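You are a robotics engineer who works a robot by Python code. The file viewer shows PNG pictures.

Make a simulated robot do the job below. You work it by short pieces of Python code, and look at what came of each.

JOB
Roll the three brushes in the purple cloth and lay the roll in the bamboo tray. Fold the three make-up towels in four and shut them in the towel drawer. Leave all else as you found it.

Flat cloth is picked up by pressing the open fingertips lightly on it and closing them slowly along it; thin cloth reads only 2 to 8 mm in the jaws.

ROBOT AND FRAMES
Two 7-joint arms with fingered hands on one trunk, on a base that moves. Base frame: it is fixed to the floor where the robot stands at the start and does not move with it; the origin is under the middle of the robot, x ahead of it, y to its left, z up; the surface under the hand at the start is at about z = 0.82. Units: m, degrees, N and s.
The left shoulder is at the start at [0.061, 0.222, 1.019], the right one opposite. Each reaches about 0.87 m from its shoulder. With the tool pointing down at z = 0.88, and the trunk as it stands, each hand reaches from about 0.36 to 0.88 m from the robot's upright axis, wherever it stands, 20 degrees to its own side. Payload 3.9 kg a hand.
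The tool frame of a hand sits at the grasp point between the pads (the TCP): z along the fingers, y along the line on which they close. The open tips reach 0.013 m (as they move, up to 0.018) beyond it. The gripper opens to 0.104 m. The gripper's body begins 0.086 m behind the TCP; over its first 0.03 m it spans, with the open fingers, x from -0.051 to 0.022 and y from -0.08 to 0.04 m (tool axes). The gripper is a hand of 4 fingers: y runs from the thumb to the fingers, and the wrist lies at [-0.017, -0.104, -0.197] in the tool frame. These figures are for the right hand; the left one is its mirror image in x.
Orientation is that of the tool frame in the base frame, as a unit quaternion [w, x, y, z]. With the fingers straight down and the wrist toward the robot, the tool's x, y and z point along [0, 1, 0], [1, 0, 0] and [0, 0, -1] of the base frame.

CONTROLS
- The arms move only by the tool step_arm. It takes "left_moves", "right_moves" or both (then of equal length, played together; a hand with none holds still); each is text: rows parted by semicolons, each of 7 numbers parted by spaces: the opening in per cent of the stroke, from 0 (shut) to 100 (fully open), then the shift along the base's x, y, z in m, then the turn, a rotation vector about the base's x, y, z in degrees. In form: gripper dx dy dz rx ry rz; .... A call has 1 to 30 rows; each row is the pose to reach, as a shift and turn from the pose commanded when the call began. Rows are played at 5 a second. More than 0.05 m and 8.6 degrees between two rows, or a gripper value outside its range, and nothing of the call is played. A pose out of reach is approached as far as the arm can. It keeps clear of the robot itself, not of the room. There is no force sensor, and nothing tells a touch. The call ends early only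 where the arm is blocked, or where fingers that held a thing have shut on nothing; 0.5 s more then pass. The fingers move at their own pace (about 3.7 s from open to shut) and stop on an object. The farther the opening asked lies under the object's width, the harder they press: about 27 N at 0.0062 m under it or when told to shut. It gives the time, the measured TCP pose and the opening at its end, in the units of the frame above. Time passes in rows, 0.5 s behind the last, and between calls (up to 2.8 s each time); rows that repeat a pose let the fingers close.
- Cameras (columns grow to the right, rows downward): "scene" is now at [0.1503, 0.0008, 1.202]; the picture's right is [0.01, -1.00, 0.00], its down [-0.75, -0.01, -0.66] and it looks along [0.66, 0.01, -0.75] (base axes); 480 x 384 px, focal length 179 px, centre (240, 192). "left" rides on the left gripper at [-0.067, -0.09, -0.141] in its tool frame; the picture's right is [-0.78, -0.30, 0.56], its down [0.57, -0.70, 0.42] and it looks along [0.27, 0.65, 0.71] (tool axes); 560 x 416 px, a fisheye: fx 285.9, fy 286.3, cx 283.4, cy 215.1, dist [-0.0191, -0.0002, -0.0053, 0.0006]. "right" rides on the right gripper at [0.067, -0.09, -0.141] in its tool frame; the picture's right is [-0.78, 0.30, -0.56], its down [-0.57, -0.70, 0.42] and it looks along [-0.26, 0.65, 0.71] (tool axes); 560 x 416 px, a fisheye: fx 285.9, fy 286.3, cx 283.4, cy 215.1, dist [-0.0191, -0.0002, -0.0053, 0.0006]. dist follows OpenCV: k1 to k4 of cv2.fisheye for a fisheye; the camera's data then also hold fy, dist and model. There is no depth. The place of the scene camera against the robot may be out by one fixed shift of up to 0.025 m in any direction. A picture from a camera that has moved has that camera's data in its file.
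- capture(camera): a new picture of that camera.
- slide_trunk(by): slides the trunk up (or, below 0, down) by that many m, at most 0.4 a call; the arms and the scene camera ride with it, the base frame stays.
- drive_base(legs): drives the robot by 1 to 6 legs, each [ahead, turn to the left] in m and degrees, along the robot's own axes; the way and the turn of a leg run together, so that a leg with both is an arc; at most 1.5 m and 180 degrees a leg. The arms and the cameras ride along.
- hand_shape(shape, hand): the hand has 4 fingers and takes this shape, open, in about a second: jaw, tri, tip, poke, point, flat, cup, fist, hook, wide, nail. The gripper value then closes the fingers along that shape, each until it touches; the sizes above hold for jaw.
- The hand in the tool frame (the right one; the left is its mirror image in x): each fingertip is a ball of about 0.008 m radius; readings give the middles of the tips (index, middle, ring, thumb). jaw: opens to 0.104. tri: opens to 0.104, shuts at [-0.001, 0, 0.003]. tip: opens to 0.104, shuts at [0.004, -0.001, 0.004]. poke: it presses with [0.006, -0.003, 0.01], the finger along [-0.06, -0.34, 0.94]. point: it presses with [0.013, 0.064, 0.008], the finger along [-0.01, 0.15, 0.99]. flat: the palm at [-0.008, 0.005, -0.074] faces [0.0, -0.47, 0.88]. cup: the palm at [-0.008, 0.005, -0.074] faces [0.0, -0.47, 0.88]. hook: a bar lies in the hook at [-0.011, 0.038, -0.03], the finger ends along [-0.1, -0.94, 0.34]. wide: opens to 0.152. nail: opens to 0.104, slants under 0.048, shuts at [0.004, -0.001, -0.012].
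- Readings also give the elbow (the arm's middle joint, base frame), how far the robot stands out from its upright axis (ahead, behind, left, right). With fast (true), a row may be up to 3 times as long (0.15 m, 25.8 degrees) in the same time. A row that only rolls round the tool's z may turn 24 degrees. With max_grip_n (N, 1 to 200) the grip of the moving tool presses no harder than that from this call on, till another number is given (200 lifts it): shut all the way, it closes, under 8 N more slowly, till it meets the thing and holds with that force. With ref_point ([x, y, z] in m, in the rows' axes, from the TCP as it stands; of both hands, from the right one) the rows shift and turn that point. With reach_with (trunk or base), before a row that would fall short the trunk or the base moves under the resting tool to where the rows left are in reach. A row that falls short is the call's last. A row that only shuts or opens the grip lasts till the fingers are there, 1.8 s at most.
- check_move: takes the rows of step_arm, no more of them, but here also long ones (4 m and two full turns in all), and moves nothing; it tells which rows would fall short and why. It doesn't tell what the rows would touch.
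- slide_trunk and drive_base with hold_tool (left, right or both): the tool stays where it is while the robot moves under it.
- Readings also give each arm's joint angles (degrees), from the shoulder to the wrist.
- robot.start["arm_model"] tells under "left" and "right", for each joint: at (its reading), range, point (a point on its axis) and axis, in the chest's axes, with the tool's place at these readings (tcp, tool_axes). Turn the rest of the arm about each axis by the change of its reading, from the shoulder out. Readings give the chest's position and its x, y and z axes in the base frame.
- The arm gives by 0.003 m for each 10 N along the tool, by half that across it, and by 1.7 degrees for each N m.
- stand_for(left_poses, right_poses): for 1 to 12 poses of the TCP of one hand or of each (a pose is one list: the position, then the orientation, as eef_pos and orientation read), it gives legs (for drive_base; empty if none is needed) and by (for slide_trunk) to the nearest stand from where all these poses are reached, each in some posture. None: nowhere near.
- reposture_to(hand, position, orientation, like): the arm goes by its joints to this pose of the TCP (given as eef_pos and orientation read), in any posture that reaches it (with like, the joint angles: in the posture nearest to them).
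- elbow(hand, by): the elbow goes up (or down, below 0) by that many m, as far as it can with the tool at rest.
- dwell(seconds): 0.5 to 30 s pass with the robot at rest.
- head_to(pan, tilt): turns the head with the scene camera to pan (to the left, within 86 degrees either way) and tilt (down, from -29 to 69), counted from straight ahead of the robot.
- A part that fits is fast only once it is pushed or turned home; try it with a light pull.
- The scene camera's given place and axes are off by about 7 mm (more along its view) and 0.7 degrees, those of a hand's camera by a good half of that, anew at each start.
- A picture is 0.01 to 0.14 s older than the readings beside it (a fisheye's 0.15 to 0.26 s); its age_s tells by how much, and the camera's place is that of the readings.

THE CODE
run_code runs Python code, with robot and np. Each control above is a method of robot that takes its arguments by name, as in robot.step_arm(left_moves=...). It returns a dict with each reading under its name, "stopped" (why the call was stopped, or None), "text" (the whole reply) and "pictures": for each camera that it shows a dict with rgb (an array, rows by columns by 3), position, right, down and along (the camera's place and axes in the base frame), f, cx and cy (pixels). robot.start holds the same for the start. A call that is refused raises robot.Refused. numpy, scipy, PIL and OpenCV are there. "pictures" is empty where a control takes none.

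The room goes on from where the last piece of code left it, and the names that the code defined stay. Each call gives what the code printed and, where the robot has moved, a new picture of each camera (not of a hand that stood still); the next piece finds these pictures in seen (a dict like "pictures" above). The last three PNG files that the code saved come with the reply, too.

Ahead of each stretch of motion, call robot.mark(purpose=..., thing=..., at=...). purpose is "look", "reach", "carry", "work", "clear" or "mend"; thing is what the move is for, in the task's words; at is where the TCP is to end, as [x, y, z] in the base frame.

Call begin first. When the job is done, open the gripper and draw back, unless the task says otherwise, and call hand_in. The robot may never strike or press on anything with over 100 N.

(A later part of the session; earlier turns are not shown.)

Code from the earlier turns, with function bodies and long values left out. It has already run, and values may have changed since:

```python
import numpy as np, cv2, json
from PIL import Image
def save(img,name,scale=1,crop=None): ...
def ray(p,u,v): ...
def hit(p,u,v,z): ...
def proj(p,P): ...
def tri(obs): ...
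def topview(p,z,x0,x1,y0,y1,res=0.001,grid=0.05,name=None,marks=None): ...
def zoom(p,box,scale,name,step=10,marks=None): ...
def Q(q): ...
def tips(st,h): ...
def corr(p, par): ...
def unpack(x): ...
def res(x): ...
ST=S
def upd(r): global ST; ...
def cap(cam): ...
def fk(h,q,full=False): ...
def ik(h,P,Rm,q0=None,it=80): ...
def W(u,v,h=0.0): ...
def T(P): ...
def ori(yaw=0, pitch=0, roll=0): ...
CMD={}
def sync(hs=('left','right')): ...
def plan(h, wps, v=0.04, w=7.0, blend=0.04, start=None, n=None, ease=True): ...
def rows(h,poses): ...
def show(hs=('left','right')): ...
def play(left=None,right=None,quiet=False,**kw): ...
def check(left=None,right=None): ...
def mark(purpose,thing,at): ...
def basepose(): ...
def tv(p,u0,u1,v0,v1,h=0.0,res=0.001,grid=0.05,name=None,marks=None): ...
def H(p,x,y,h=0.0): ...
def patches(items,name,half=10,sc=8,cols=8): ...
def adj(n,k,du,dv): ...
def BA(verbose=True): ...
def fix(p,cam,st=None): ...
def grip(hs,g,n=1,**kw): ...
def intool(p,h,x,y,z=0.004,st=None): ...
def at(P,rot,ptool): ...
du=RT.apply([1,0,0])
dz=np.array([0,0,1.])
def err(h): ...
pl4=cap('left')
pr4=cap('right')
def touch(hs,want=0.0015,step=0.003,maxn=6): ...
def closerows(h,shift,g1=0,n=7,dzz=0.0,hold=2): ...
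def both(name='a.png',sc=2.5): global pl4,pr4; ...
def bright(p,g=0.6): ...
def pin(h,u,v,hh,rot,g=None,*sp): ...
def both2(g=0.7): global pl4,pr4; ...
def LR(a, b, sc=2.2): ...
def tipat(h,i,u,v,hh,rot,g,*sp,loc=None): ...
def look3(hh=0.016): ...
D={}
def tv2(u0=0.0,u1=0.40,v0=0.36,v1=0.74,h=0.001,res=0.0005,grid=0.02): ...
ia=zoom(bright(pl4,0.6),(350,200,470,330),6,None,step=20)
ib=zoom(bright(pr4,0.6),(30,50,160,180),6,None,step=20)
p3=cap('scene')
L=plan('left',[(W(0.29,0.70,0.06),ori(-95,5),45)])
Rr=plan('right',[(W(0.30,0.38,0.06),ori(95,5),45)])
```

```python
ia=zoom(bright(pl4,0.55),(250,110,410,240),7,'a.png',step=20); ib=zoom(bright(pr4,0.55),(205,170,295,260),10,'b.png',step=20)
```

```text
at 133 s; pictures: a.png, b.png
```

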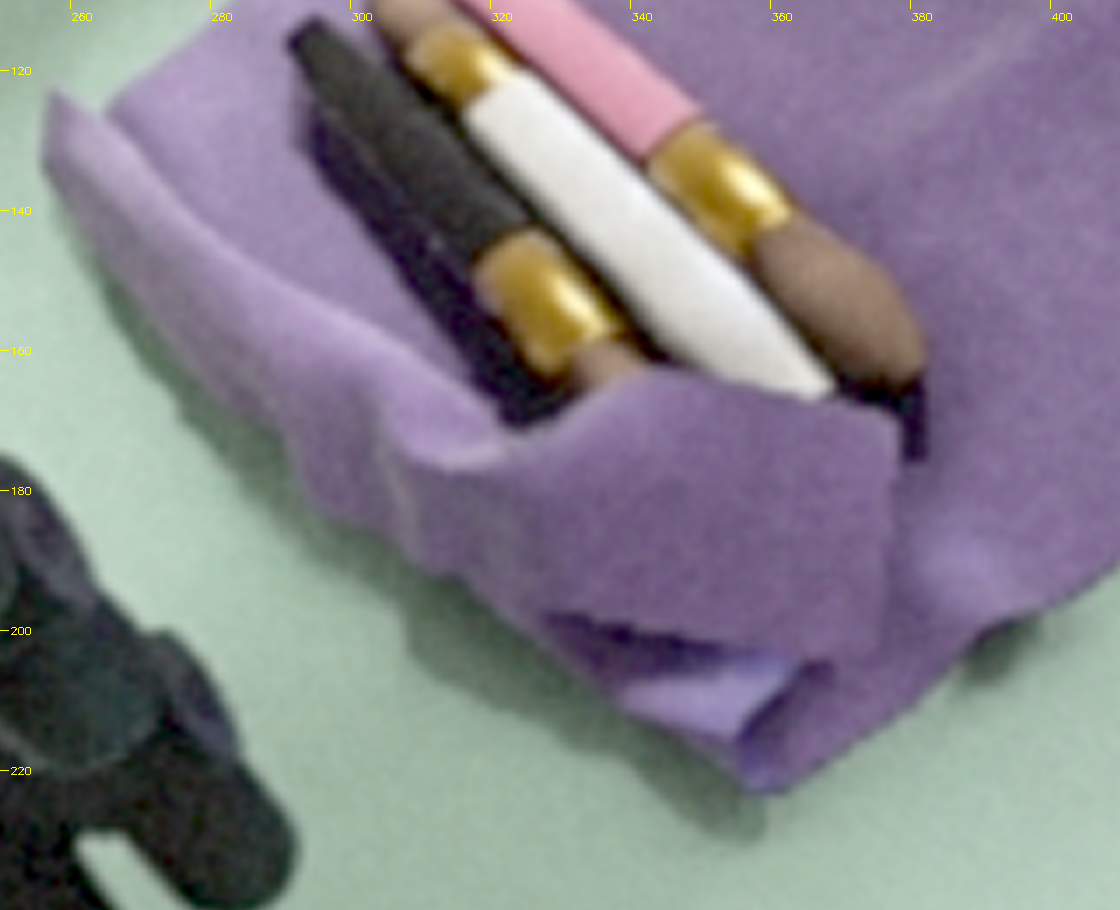

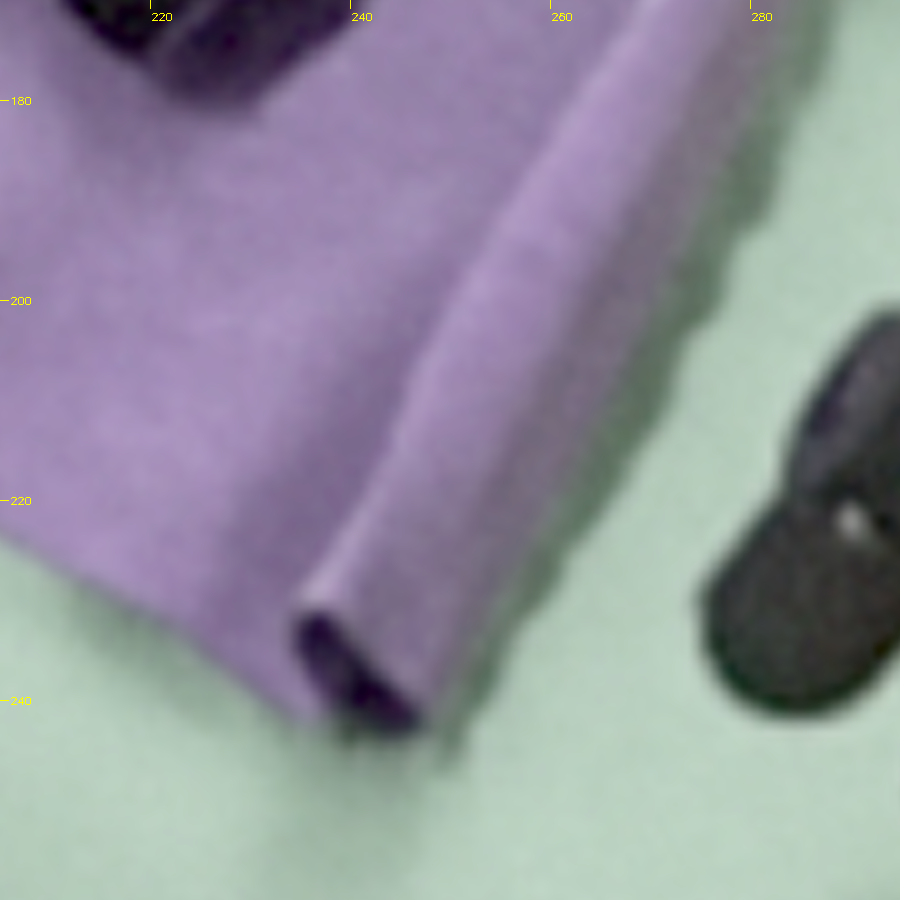

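```python
mark('mend','far flap of the purple cloth',W(0.19,0.52,0.06))
r=upd(robot.hand_shape(shape='point',hand='left')); CMD['left']=(CMD['left'][0],CMD['left'][1],100)
print(ST['left_fingertips'],ST['left_finger_gap'],ST['left_shape'])
rr=ori(-25,0)
loc=np.array(ST['left_fingertips'][0])
L=plan('left',[tipat('left',0,0.238,0.52,0.05,rr,100),tipat('left',0,0.238,0.52,0.026,rr,100,0.012)])
Rr=plan('right',[(W(0.28,0.33,0.07),ori(50,0),35)],n=len(L))
check(left=L,right=Rr); play(left=L,right=Rr)
both2(); tv2(0.1,0.4,0.36,0.74,h=0.012)
```

```text
[[-0.0132, 0.0622, 0.0014], [0.0113, -0.0084, -0.0504], [0.0302, -0.01, -0.057], [-0.0209, 0.0322, -0.0266]] 0.0 point
check: every row is in reach
left fingertips at the last pose, as now bent (base frame): [[0.705, 0.297, 0.846], [0.66, 0.357, 0.897], [0.669, 0.374, 0.905], [0.675, 0.308, 0.873]]
right fingertips at the last pose, as now bent (base frame): [[0.73, 0.132, 0.885], [0.744, 0.116, 0.885], [0.758, 0.1, 0.889], [0.689, 0.084, 0.886]]
left uvh [0.1873 0.5576 0.0275] err mm [ 0.1 -0.7  0.1] deg 0.3 gap 0.0 q [15.6, 22.6, -40.4, 111.0, 11.6, -72.8, 27.1] elbow [-0.161  0.832  0.141]
    tips [[-0.0118, 0.0598, 0.0015], [0.0111, -0.0066, -0.055], [0.0295, -0.0102, -0.0612], [-0.0181, 0.0304, -0.0265]]  tip h mm [25.8 82.6 88.8 53.9]
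right uvh [0.279  0.3302 0.0697] err mm [-1.   0.2 -0.3] deg 0.4 gap 0.0374 q [30.2, 41.6, -26.7, 95.3, 62.6, -66.9, -18.8] elbow [-0.108  0.13   0.224]
    tips [[0.0086, 0.0277, 0.0045], [-0.011, 0.0254, 0.0048], [-0.0316, 0.0268, -0.0003], [-0.0005, -0.0271, 0.0029]]  tip h mm [65.3 65.  70.1 66.7]
t 137.7 chest [-0.341  0.523  0.399] 1.2176
at 138 s; pictures: scene, right, left, a.png, t0.png
```

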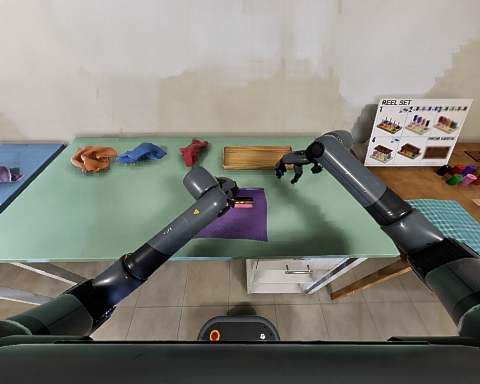

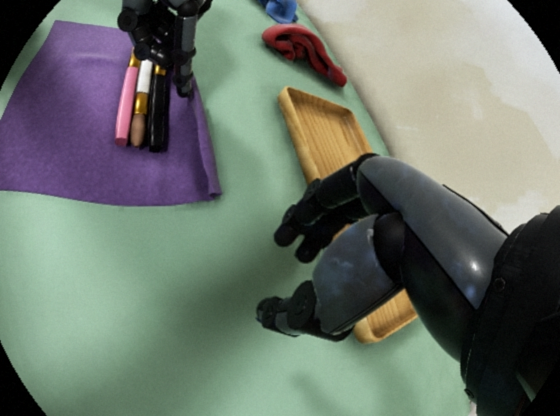

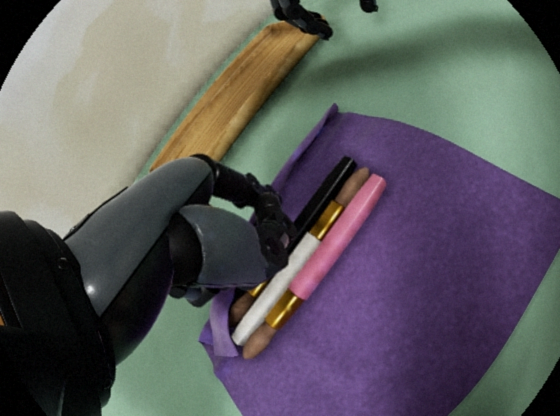

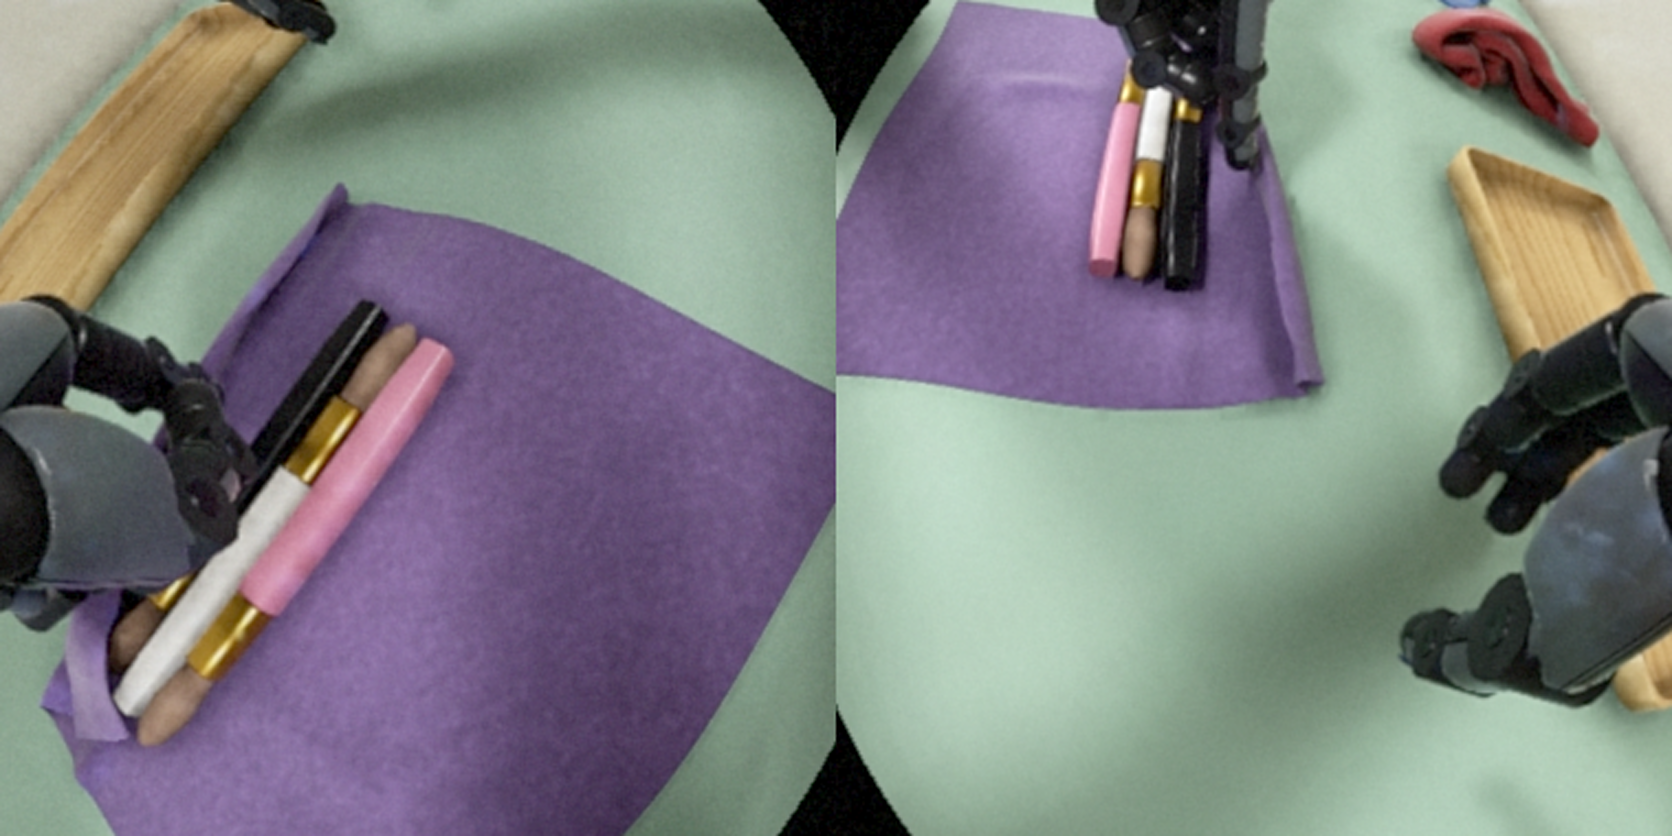

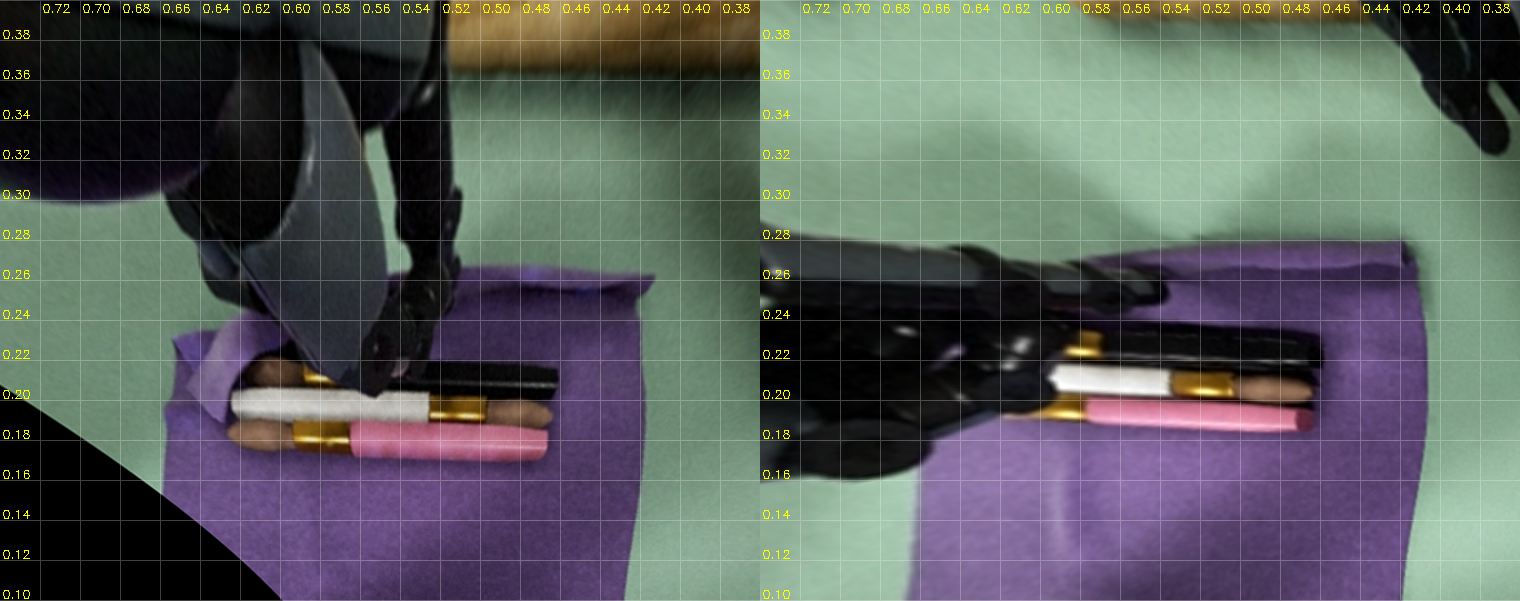

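```python
rr=ori(-25,0)
mark('mend','far flap of the purple cloth',W(0.26,0.69,0.03))
pts_=[(0.232,0.52,0.013),(0.236,0.56,0.0125),(0.243,0.59,0.0125),(0.258,0.618,0.0125),(0.282,0.64,0.013),(0.308,0.65,0.014)]
L=plan('left',[tipat('left',0,*q,rr,100) for q in pts_],v=0.009)
play(left=L)
both2(); tv2(0.1,0.4,0.36,0.74,h=0.005)
```

```text
left uvh [0.2593 0.6856 0.0155] err mm [ 0.6 -0.3  0. ] deg 0.5 gap 0.0 q [18.5, 34.0, -29.0, 101.7, 31.0, -63.3, 13.4] elbow [-0.145  0.886  0.173]
    tips [[-0.0118, 0.0598, 0.0015], [0.0111, -0.0066, -0.055], [0.0295, -0.0102, -0.0612], [-0.0181, 0.0304, -0.0265]]  tip h mm [13.5 70.6 76.8 41.7]
t 142.5 chest [-0.341  0.523  0.398] 1.2172
at 143 s; pictures: scene, left, a.png, t0.png
```

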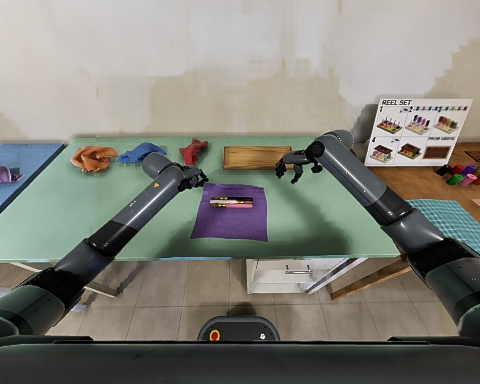

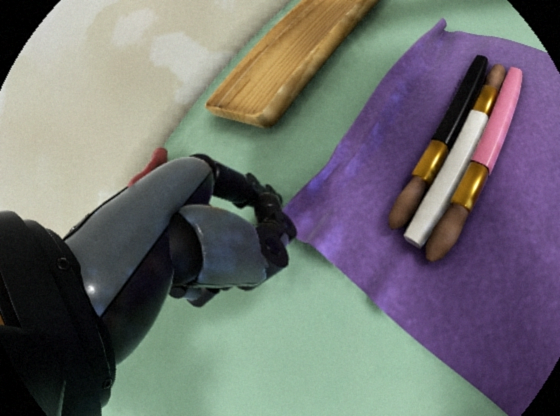

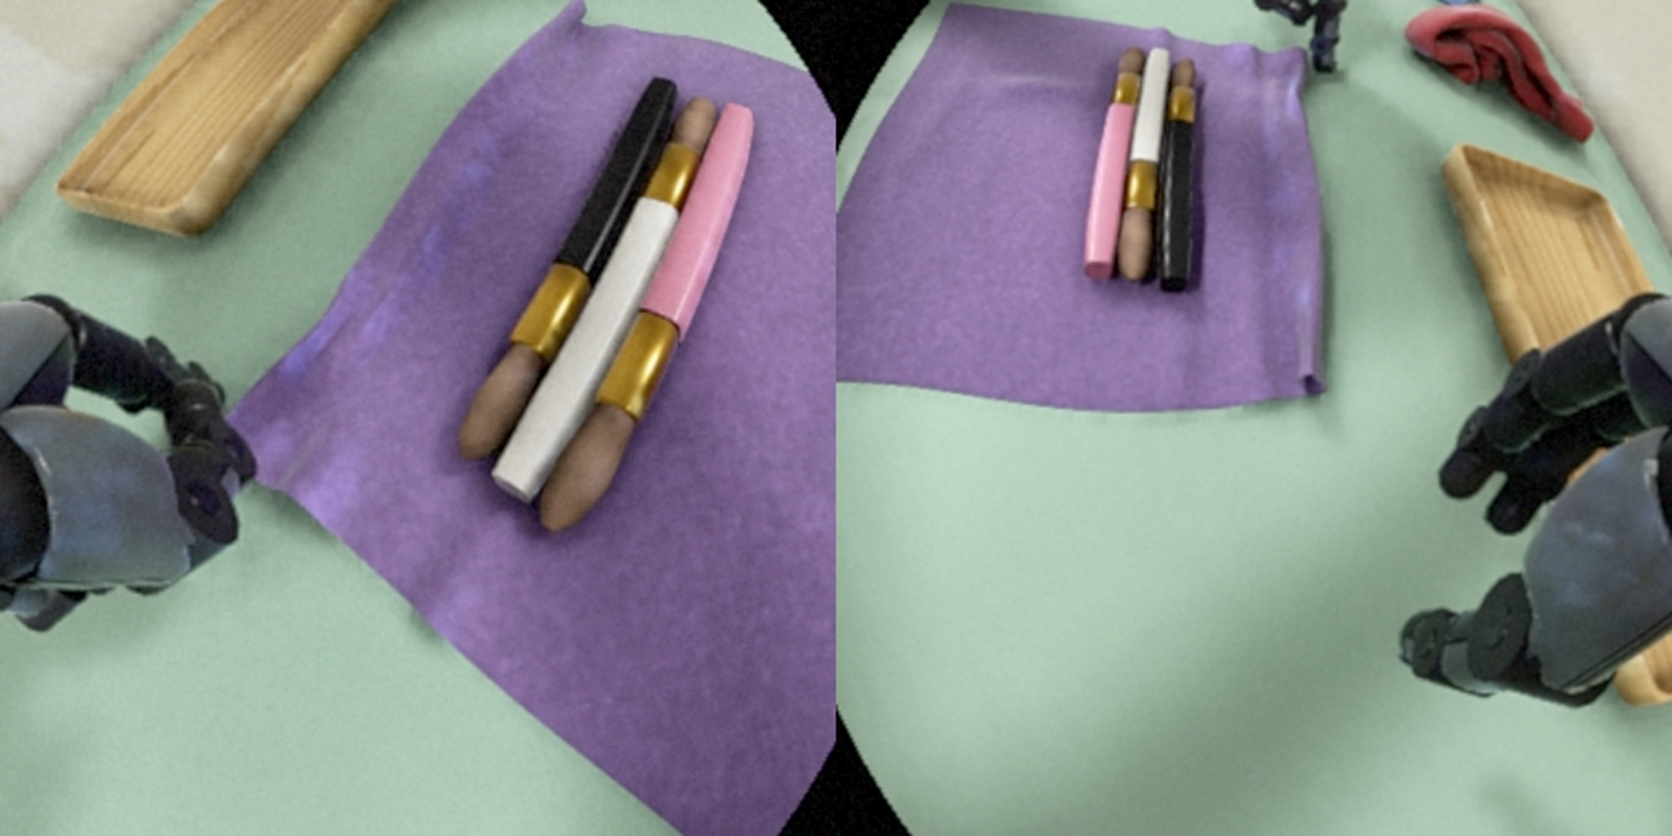

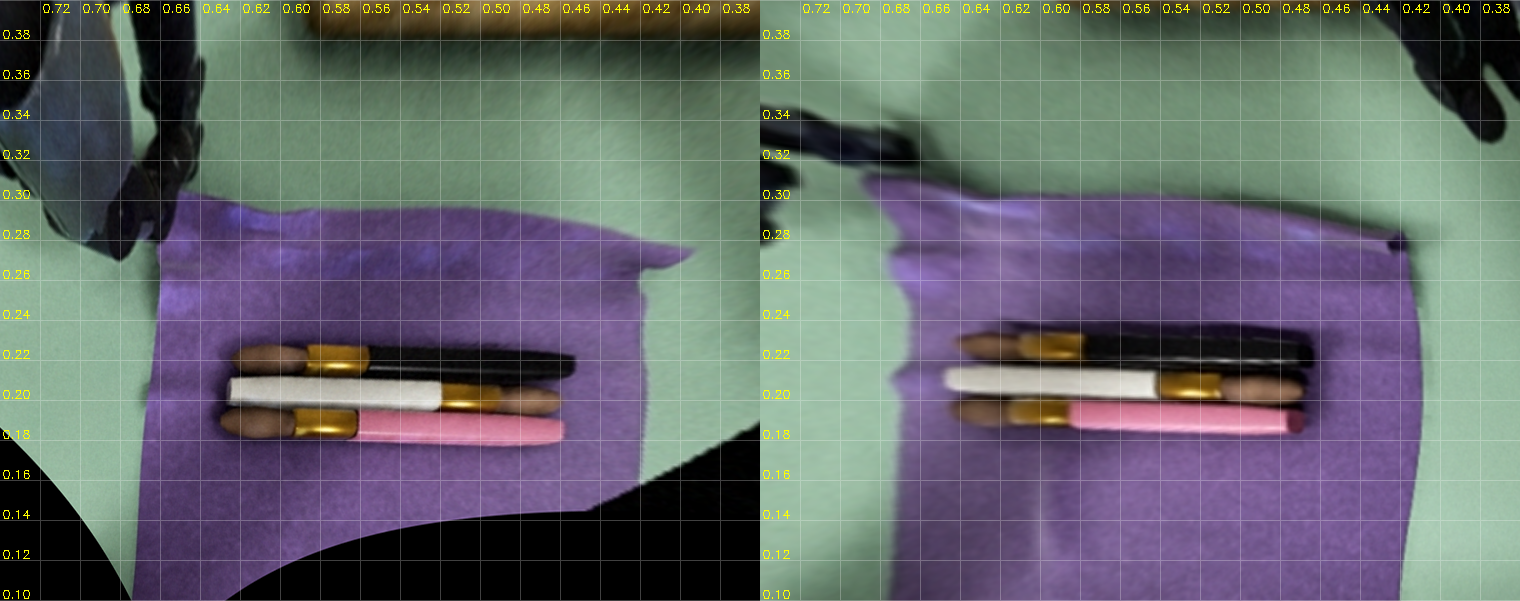

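```python
mark('mend','purple cloth',W(0.09,0.43,0.018))
L=plan('left',[(CMD['left'][0]+0.03*dz,None,100,0.015),tipat('left',0,0.115,0.655,0.04,ori(-10,0),100),tipat('left',0,0.115,0.655,0.011,ori(-10,0),100,0.01)])
rr=ori(10,-4)
Rr=plan('right',[tipat('right',0,0.112,0.447,0.045,rr,35),tipat('right',0,0.112,0.447,0.014,rr,35,0.01)],n=len(L))
check(left=L,right=Rr); play(left=L,right=Rr); touch(('left','right'),want=0.0012,step=0.002)
D={h:plan(h,[(CMD[h][0]-0.04*du,None,None)],v=0.008) for h in ('left','right')}
play(**D)
both2(); tv2(0.0,0.36,0.36,0.74,h=0.002)
```

```text
check: every row is in reach
left fingertips at the last pose, as now bent (base frame): [[0.605, 0.451, 0.83], [0.55, 0.495, 0.888], [0.553, 0.514, 0.893], [0.575, 0.455, 0.858]]
right fingertips at the last pose, as now bent (base frame): [[0.566, 0.248, 0.834], [0.565, 0.228, 0.834], [0.567, 0.207, 0.838], [0.513, 0.239, 0.839]]
left uvh [0.058  0.676  0.0129] err mm [-0.2 -1.   0.4] deg 0.3 gap 0.0 q [-16.9, 35.6, -34.4, 135.5, -2.9, -69.3, 36.5] elbow [-0.329  0.899  0.159]
    tips [[-0.0118, 0.0598, 0.0015], [0.0111, -0.0066, -0.055], [0.0295, -0.0102, -0.0612], [-0.0181, 0.0304, -0.0265]]  tip h mm [11.2 68.  74.2 39.3]
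right uvh [0.0859 0.4337 0.0203] err mm [-0.6 -0.1 -0.1] deg 0.4 gap 0.0374 q [2.8, 31.8, -46.2, 127.8, 0.6, -81.2, 45.5] elbow [-0.241  0.165  0.142]
    tips [[0.0086, 0.0277, 0.0045], [-0.011, 0.0254, 0.0048], [-0.0316, 0.0268, -0.0003], [-0.0005, -0.0271, 0.0029]]  tip h mm [13.8 13.7 18.8 19.3]
t 145.2 chest [-0.341  0.523  0.398] 1.2173
{'left': (np.float64(10.9), np.float64(0.4)), 'right': (np.float64(18.5), np.float64(0.1))}
{'left': (np.float64(8.5), np.float64(0.0)), 'right': (np.float64(17.9), np.float64(1.5))}
{'left': (np.float64(7.5), np.float64(1.0)), 'right': (np.float64(17.9), np.float64(1.5))}
left uvh [0.0187 0.6771 0.0074] err mm [0.6 0.1 0.9] deg 0.4 gap 0.0 q [-24.9, 37.9, -36.4, 139.2, -9.0, -65.4, 38.5] elbow [-0.368  0.905  0.176]
    tips [[-0.013, 0.0636, -0.0001], [0.0111, -0.0066, -0.055], [0.0295, -0.0102, -0.0612], [-0.0181, 0.0304, -0.0265]]  tip h mm [ 7.8 62.4 68.7 34. ]
right uvh [0.0466 0.4342 0.0173] err mm [0.  0.4 0.9] deg 0.4 gap 0.037 q [-2.5, 34.4, -49.5, 132.8, -4.6, -80.7, 47.8] elbow [-0.27   0.154  0.146]
    tips [[0.0092, 0.0257, 0.0034], [-0.011, 0.0254, 0.0048], [-0.0316, 0.0268, -0.0003], [-0.0005, -0.0271, 0.0029]]  tip h mm [12.2 10.9 15.9 16.2]
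t 149.0 chest [-0.341  0.523  0.398] 1.2171
at 149 s; pictures: scene, right, left, a.png, t0.png
```

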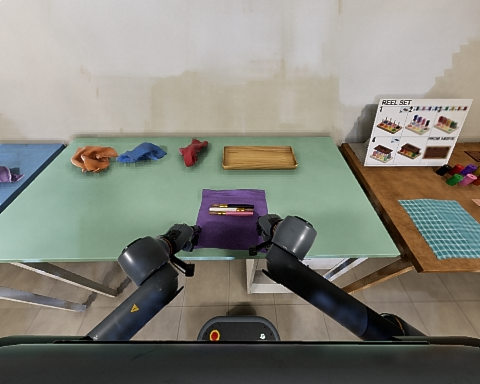

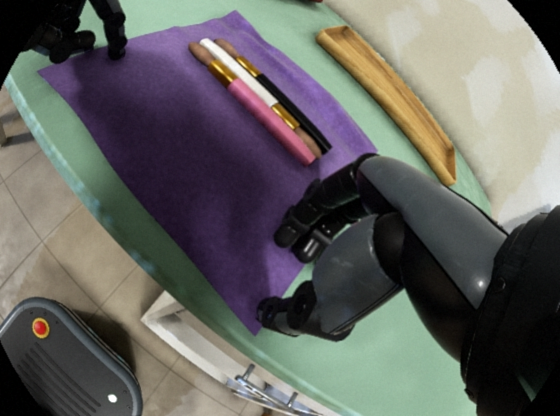

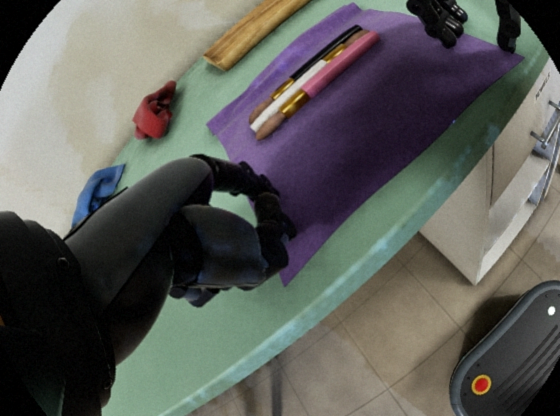

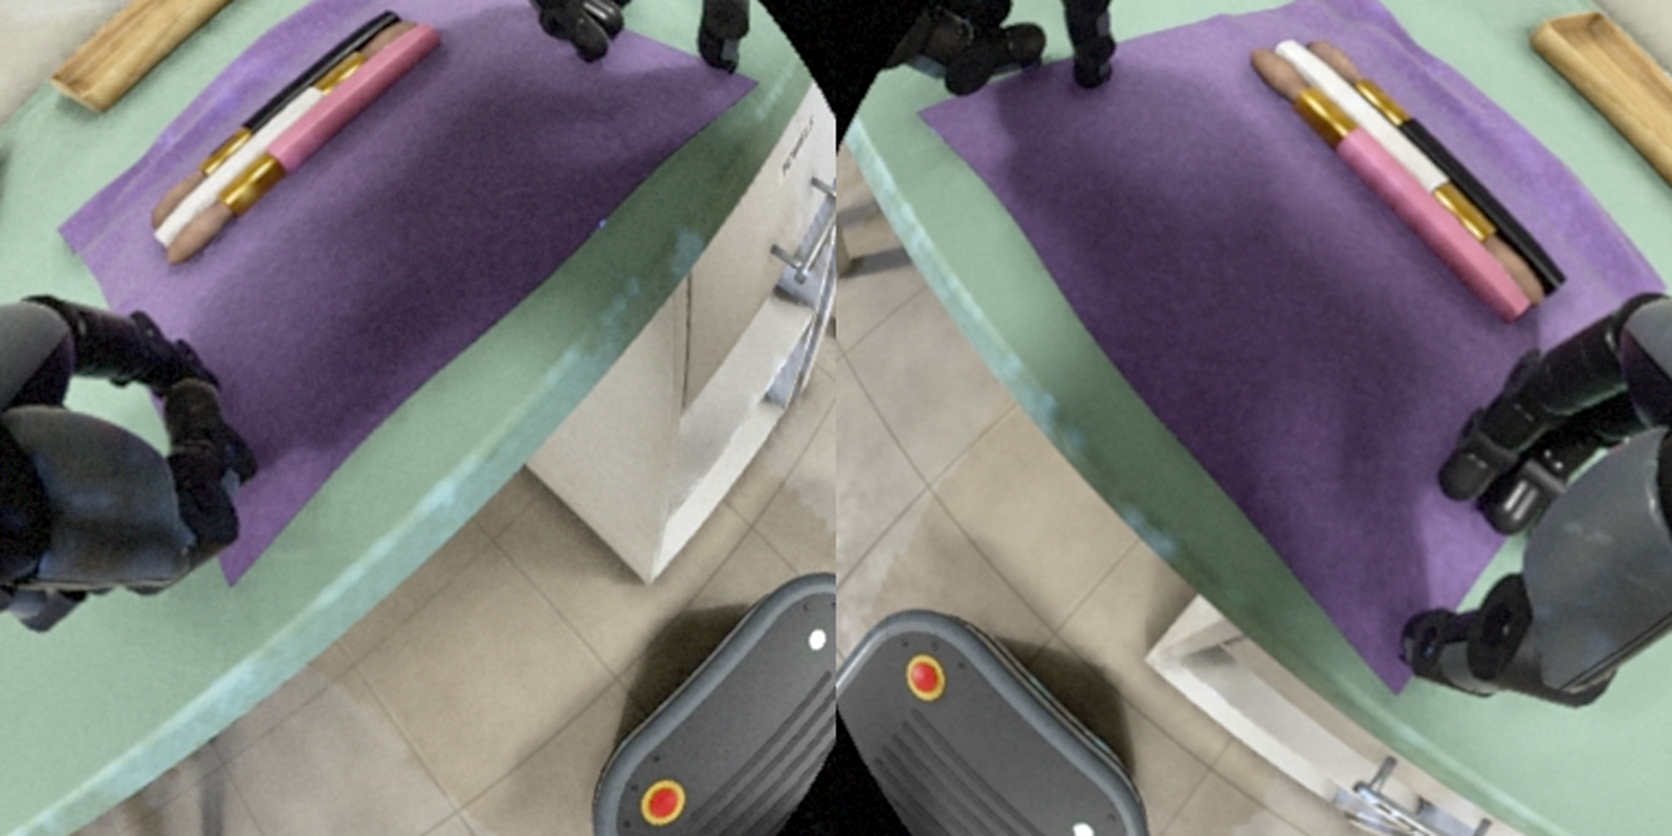

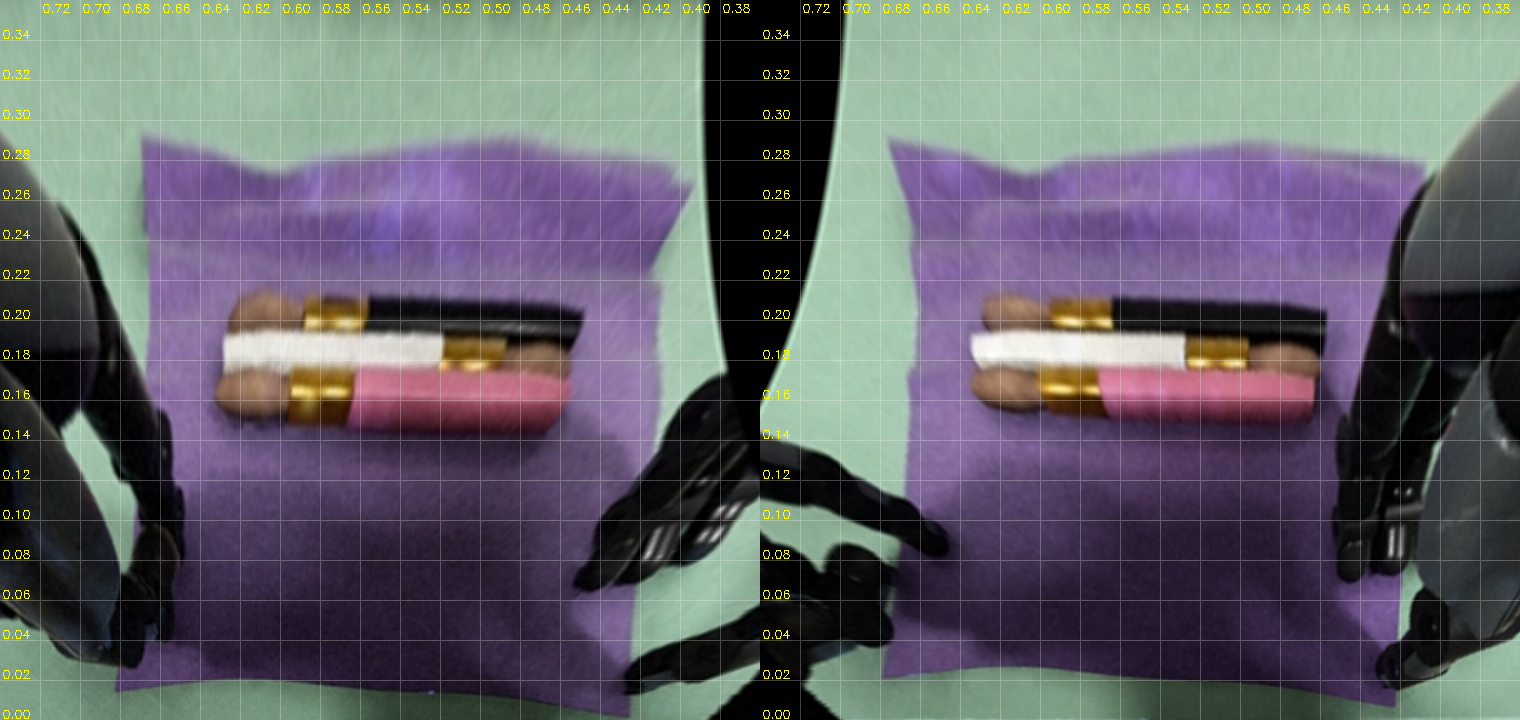

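```python
p3=cap('scene')
ia=zoom(bright(pl4,0.6),(195,0,375,160),4,None,step=20); ib=zoom(bright(pr4,0.6),(210,0,390,160),4,None,step=20)
Image.fromarray(np.hstack([ia,ib])).save('a.png')
zoom(bright(p3,0.7),(180,170,280,260),9,'c.png')
for o in [[(pl4,206,124),(pr4,235,10),(p3,202.5,189.3)],[(pl4,353,3),(p3,265,190.5)]]:
    X,e=tri(o); print(T(X),e)
```

```text
[0.2662 0.6643 0.0112] [array([ 0.8, -1. ]), array([-1.5,  0.1]), array([-0.1, -0.3])]
[0.2562 0.4064 0.0072] [array([-3.2,  0. ]), array([0.8, 0.8])]
at 149 s; pictures: a.png, c.png
```

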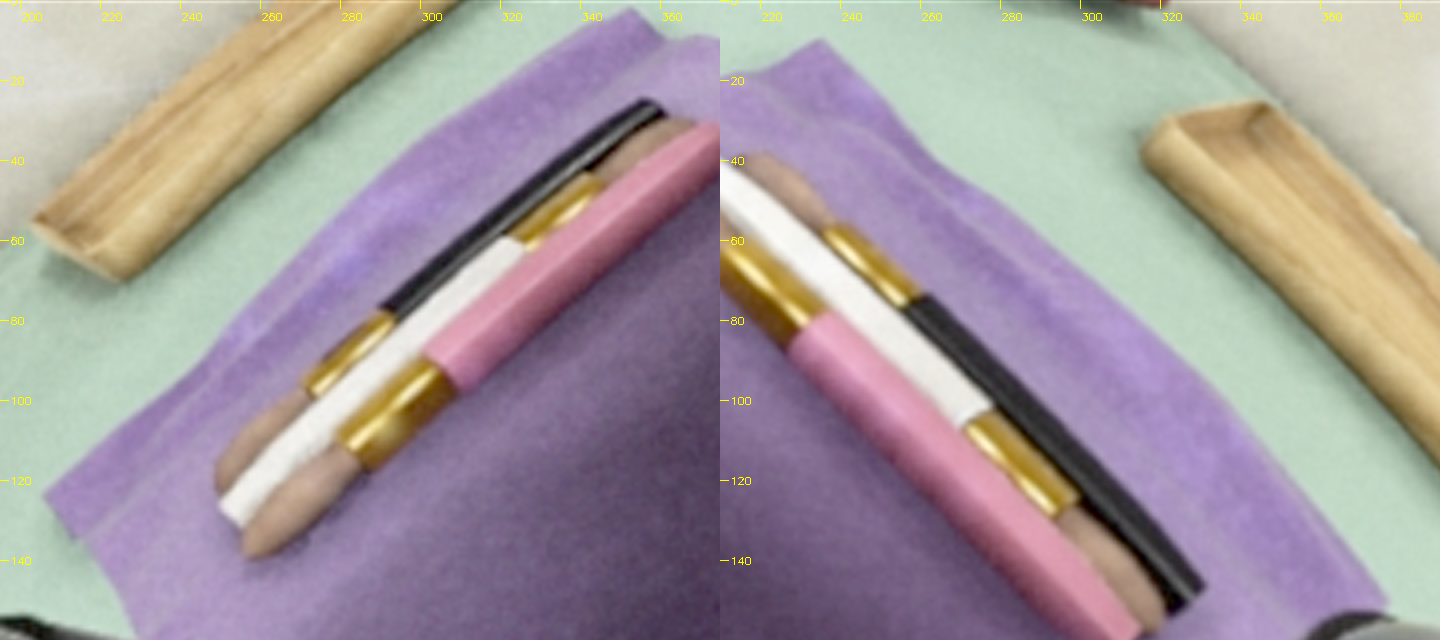

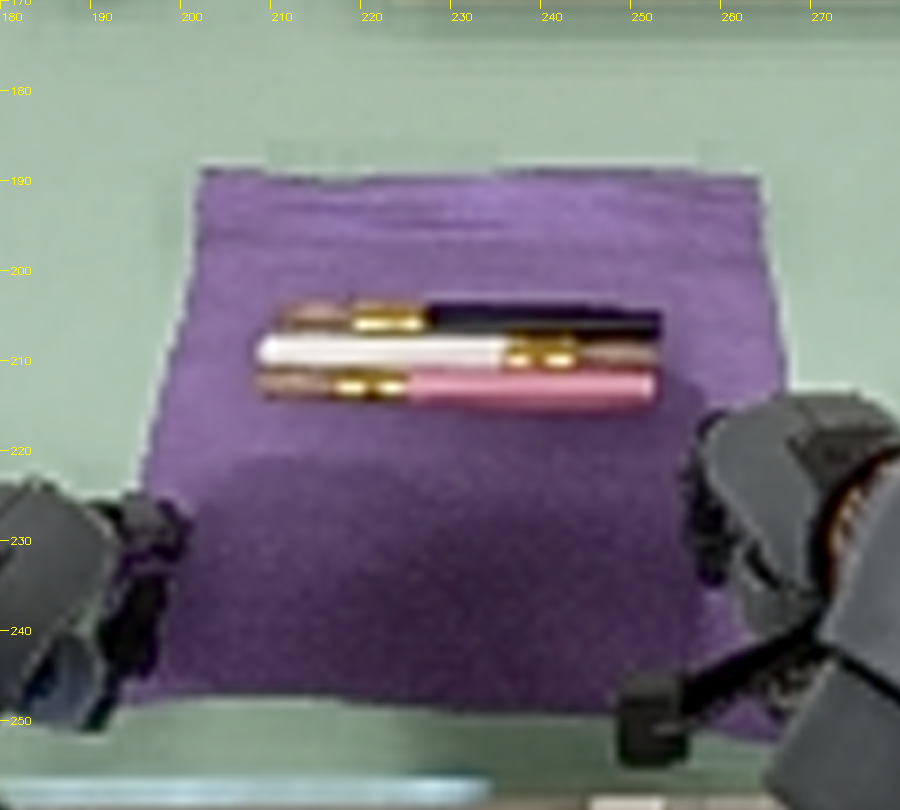

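```python
mark('mend','tucked rim of the purple cloth',W(0.255,0.43,0.05))
D={h:plan(h,[(CMD[h][0]+0.04*dz,None,None)],v=0.02) for h in ('left','right')}
play(quiet=True,**D)
r=upd(robot.hand_shape(shape='jaw',hand='left')); CMD['left']=(CMD['left'][0],CMD['left'][1],100)
L=plan('left',[(W(0.255,0.646,0.05),ori(0,2),32)],v=0.03)
Rr=plan('right',[(W(0.258,0.431,0.055),ori(0,2),32)],n=len(L))
play(left=L+[L[-1]]*3,right=Rr)
both2(); tv2(0.12,0.34,0.38,0.70,h=0.008,res=0.0004)
```

```text
left uvh [0.2551 0.6455 0.0505] err mm [ 0.1 -0.5  0.5] deg 0.3 gap 0.0336 q [15.4, 12.4, -24.9, 103.3, -2.4, -77.6, 32.5] elbow [-0.159  0.789  0.129]
    tips [[-0.0087, 0.025, 0.0039], [0.0111, 0.025, 0.0033], [0.032, 0.0239, -0.0001], [0.0002, -0.026, 0.003]]  tip h mm [47.4 48.1 51.6 46.6]
right uvh [0.2569 0.4317 0.0556] err mm [-1.1  0.7  0.6] deg 0.3 gap 0.0344 q [24.6, 22.1, -38.5, 101.8, 5.0, -78.1, 47.5] elbow [-0.125  0.217  0.158]
    tips [[0.0091, 0.0253, 0.0035], [-0.0108, 0.0246, 0.004], [-0.0321, 0.0255, 0.0004], [0.0002, -0.0264, 0.0032]]  tip h mm [52.9 52.4 56.1 51.6]
t 154.5 chest [-0.341  0.523  0.397] 1.216
at 155 s; pictures: scene, right, left, a.png, t0.png
```

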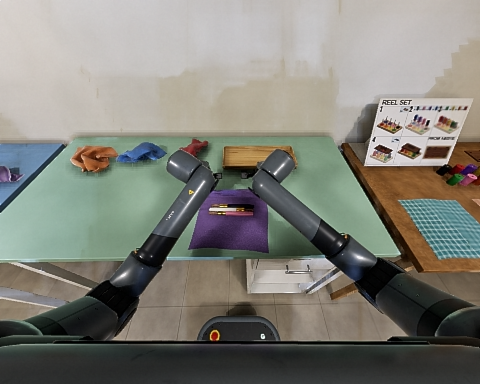

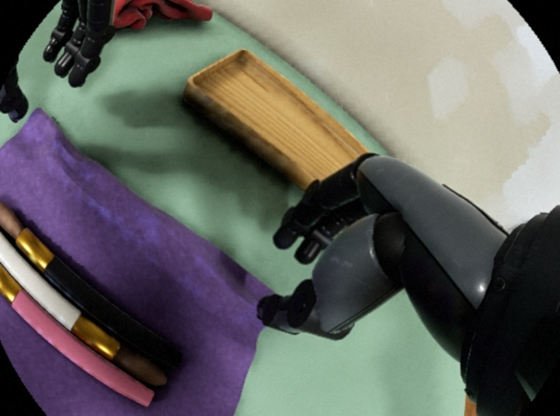

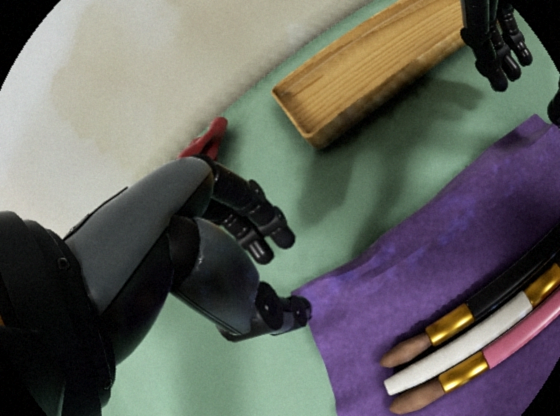

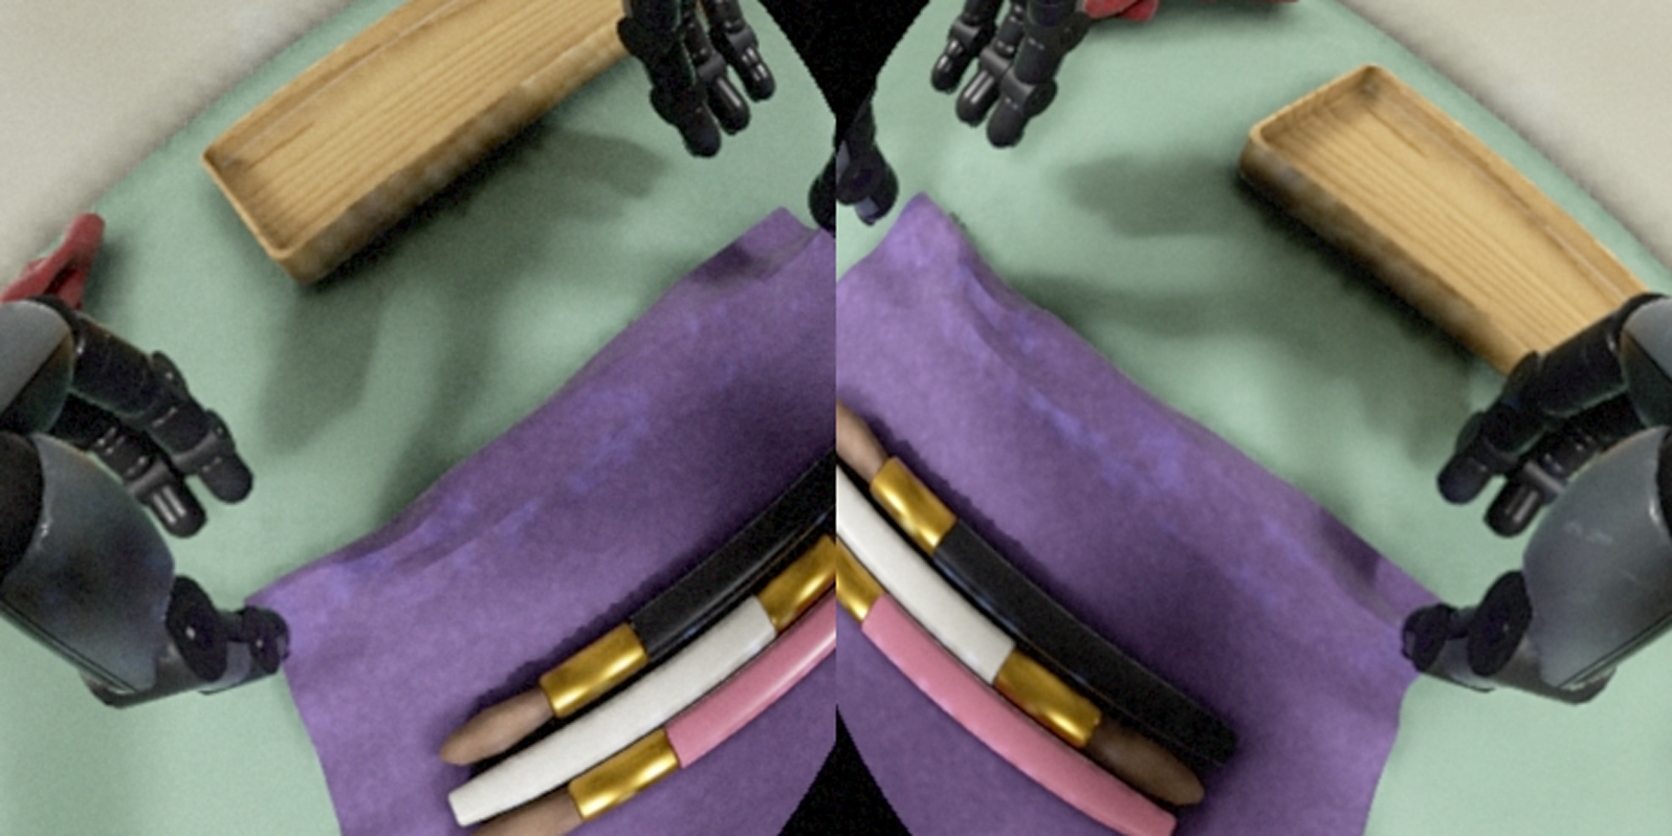

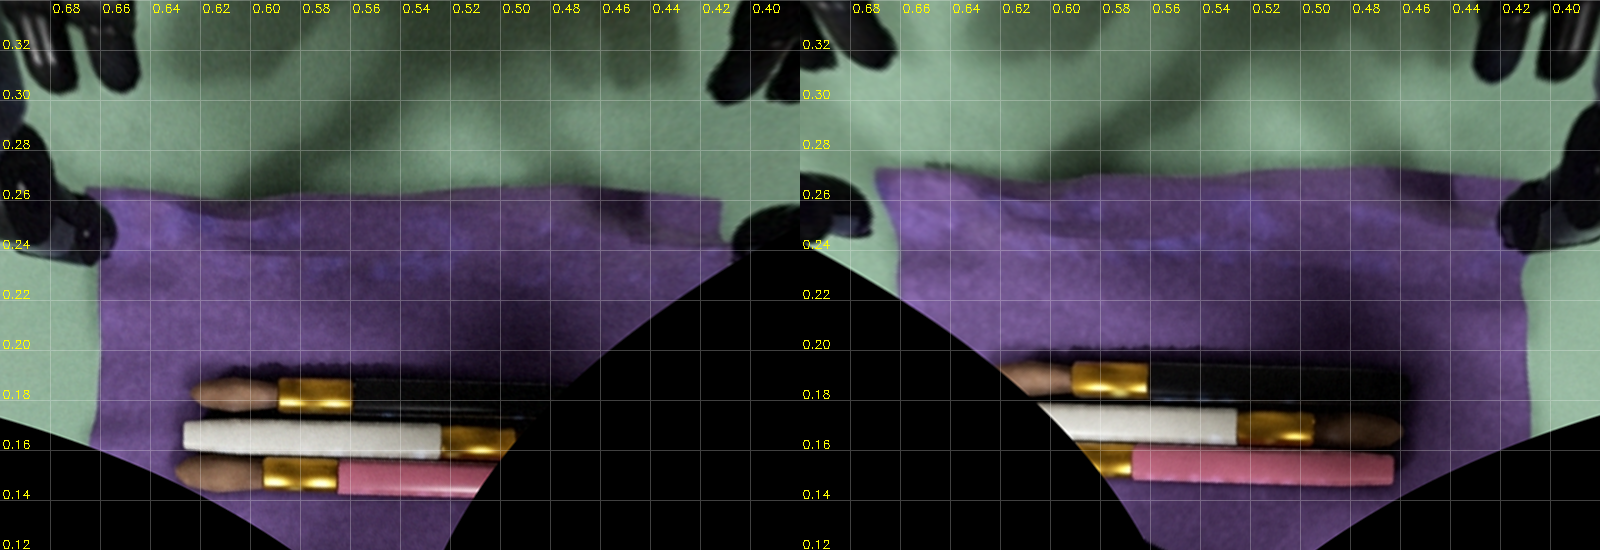

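```python
ia=zoom(bright(pl4,0.55),(460,90,560,190),8,None,step=20); ib=zoom(bright(pr4,0.55),(0,90,100,190),8,None,step=20)
Image.fromarray(np.hstack([ia,ib])).save('a.png')
ia=zoom(bright(pl4,0.55),(280,230,400,350),6,None,step=20); ib=zoom(bright(pr4,0.55),(180,230,300,350),6,None,step=20)
Image.fromarray(np.hstack([ia,ib])).save('b.png')
p3=cap('scene')
print(H(pl4,535,114,0.0),H(pl4,535,114,0.01),H(pr4,38,107,0),H(pl4,292,292,0))
X,e=tri([(pl4,292,292),(pr4,38,107)]); print(T(X),e)
```

```text
[ 0.264   0.4054 -0.    ] [0.2585 0.4143 0.01  ] [ 0.2766  0.6771 -0.    ] [ 0.269   0.6682 -0.    ]
[0.2633 0.6609 0.0163] [array([-2. , -3.5]), array([-2.4,  3. ])]
at 155 s; pictures: a.png, b.png
```

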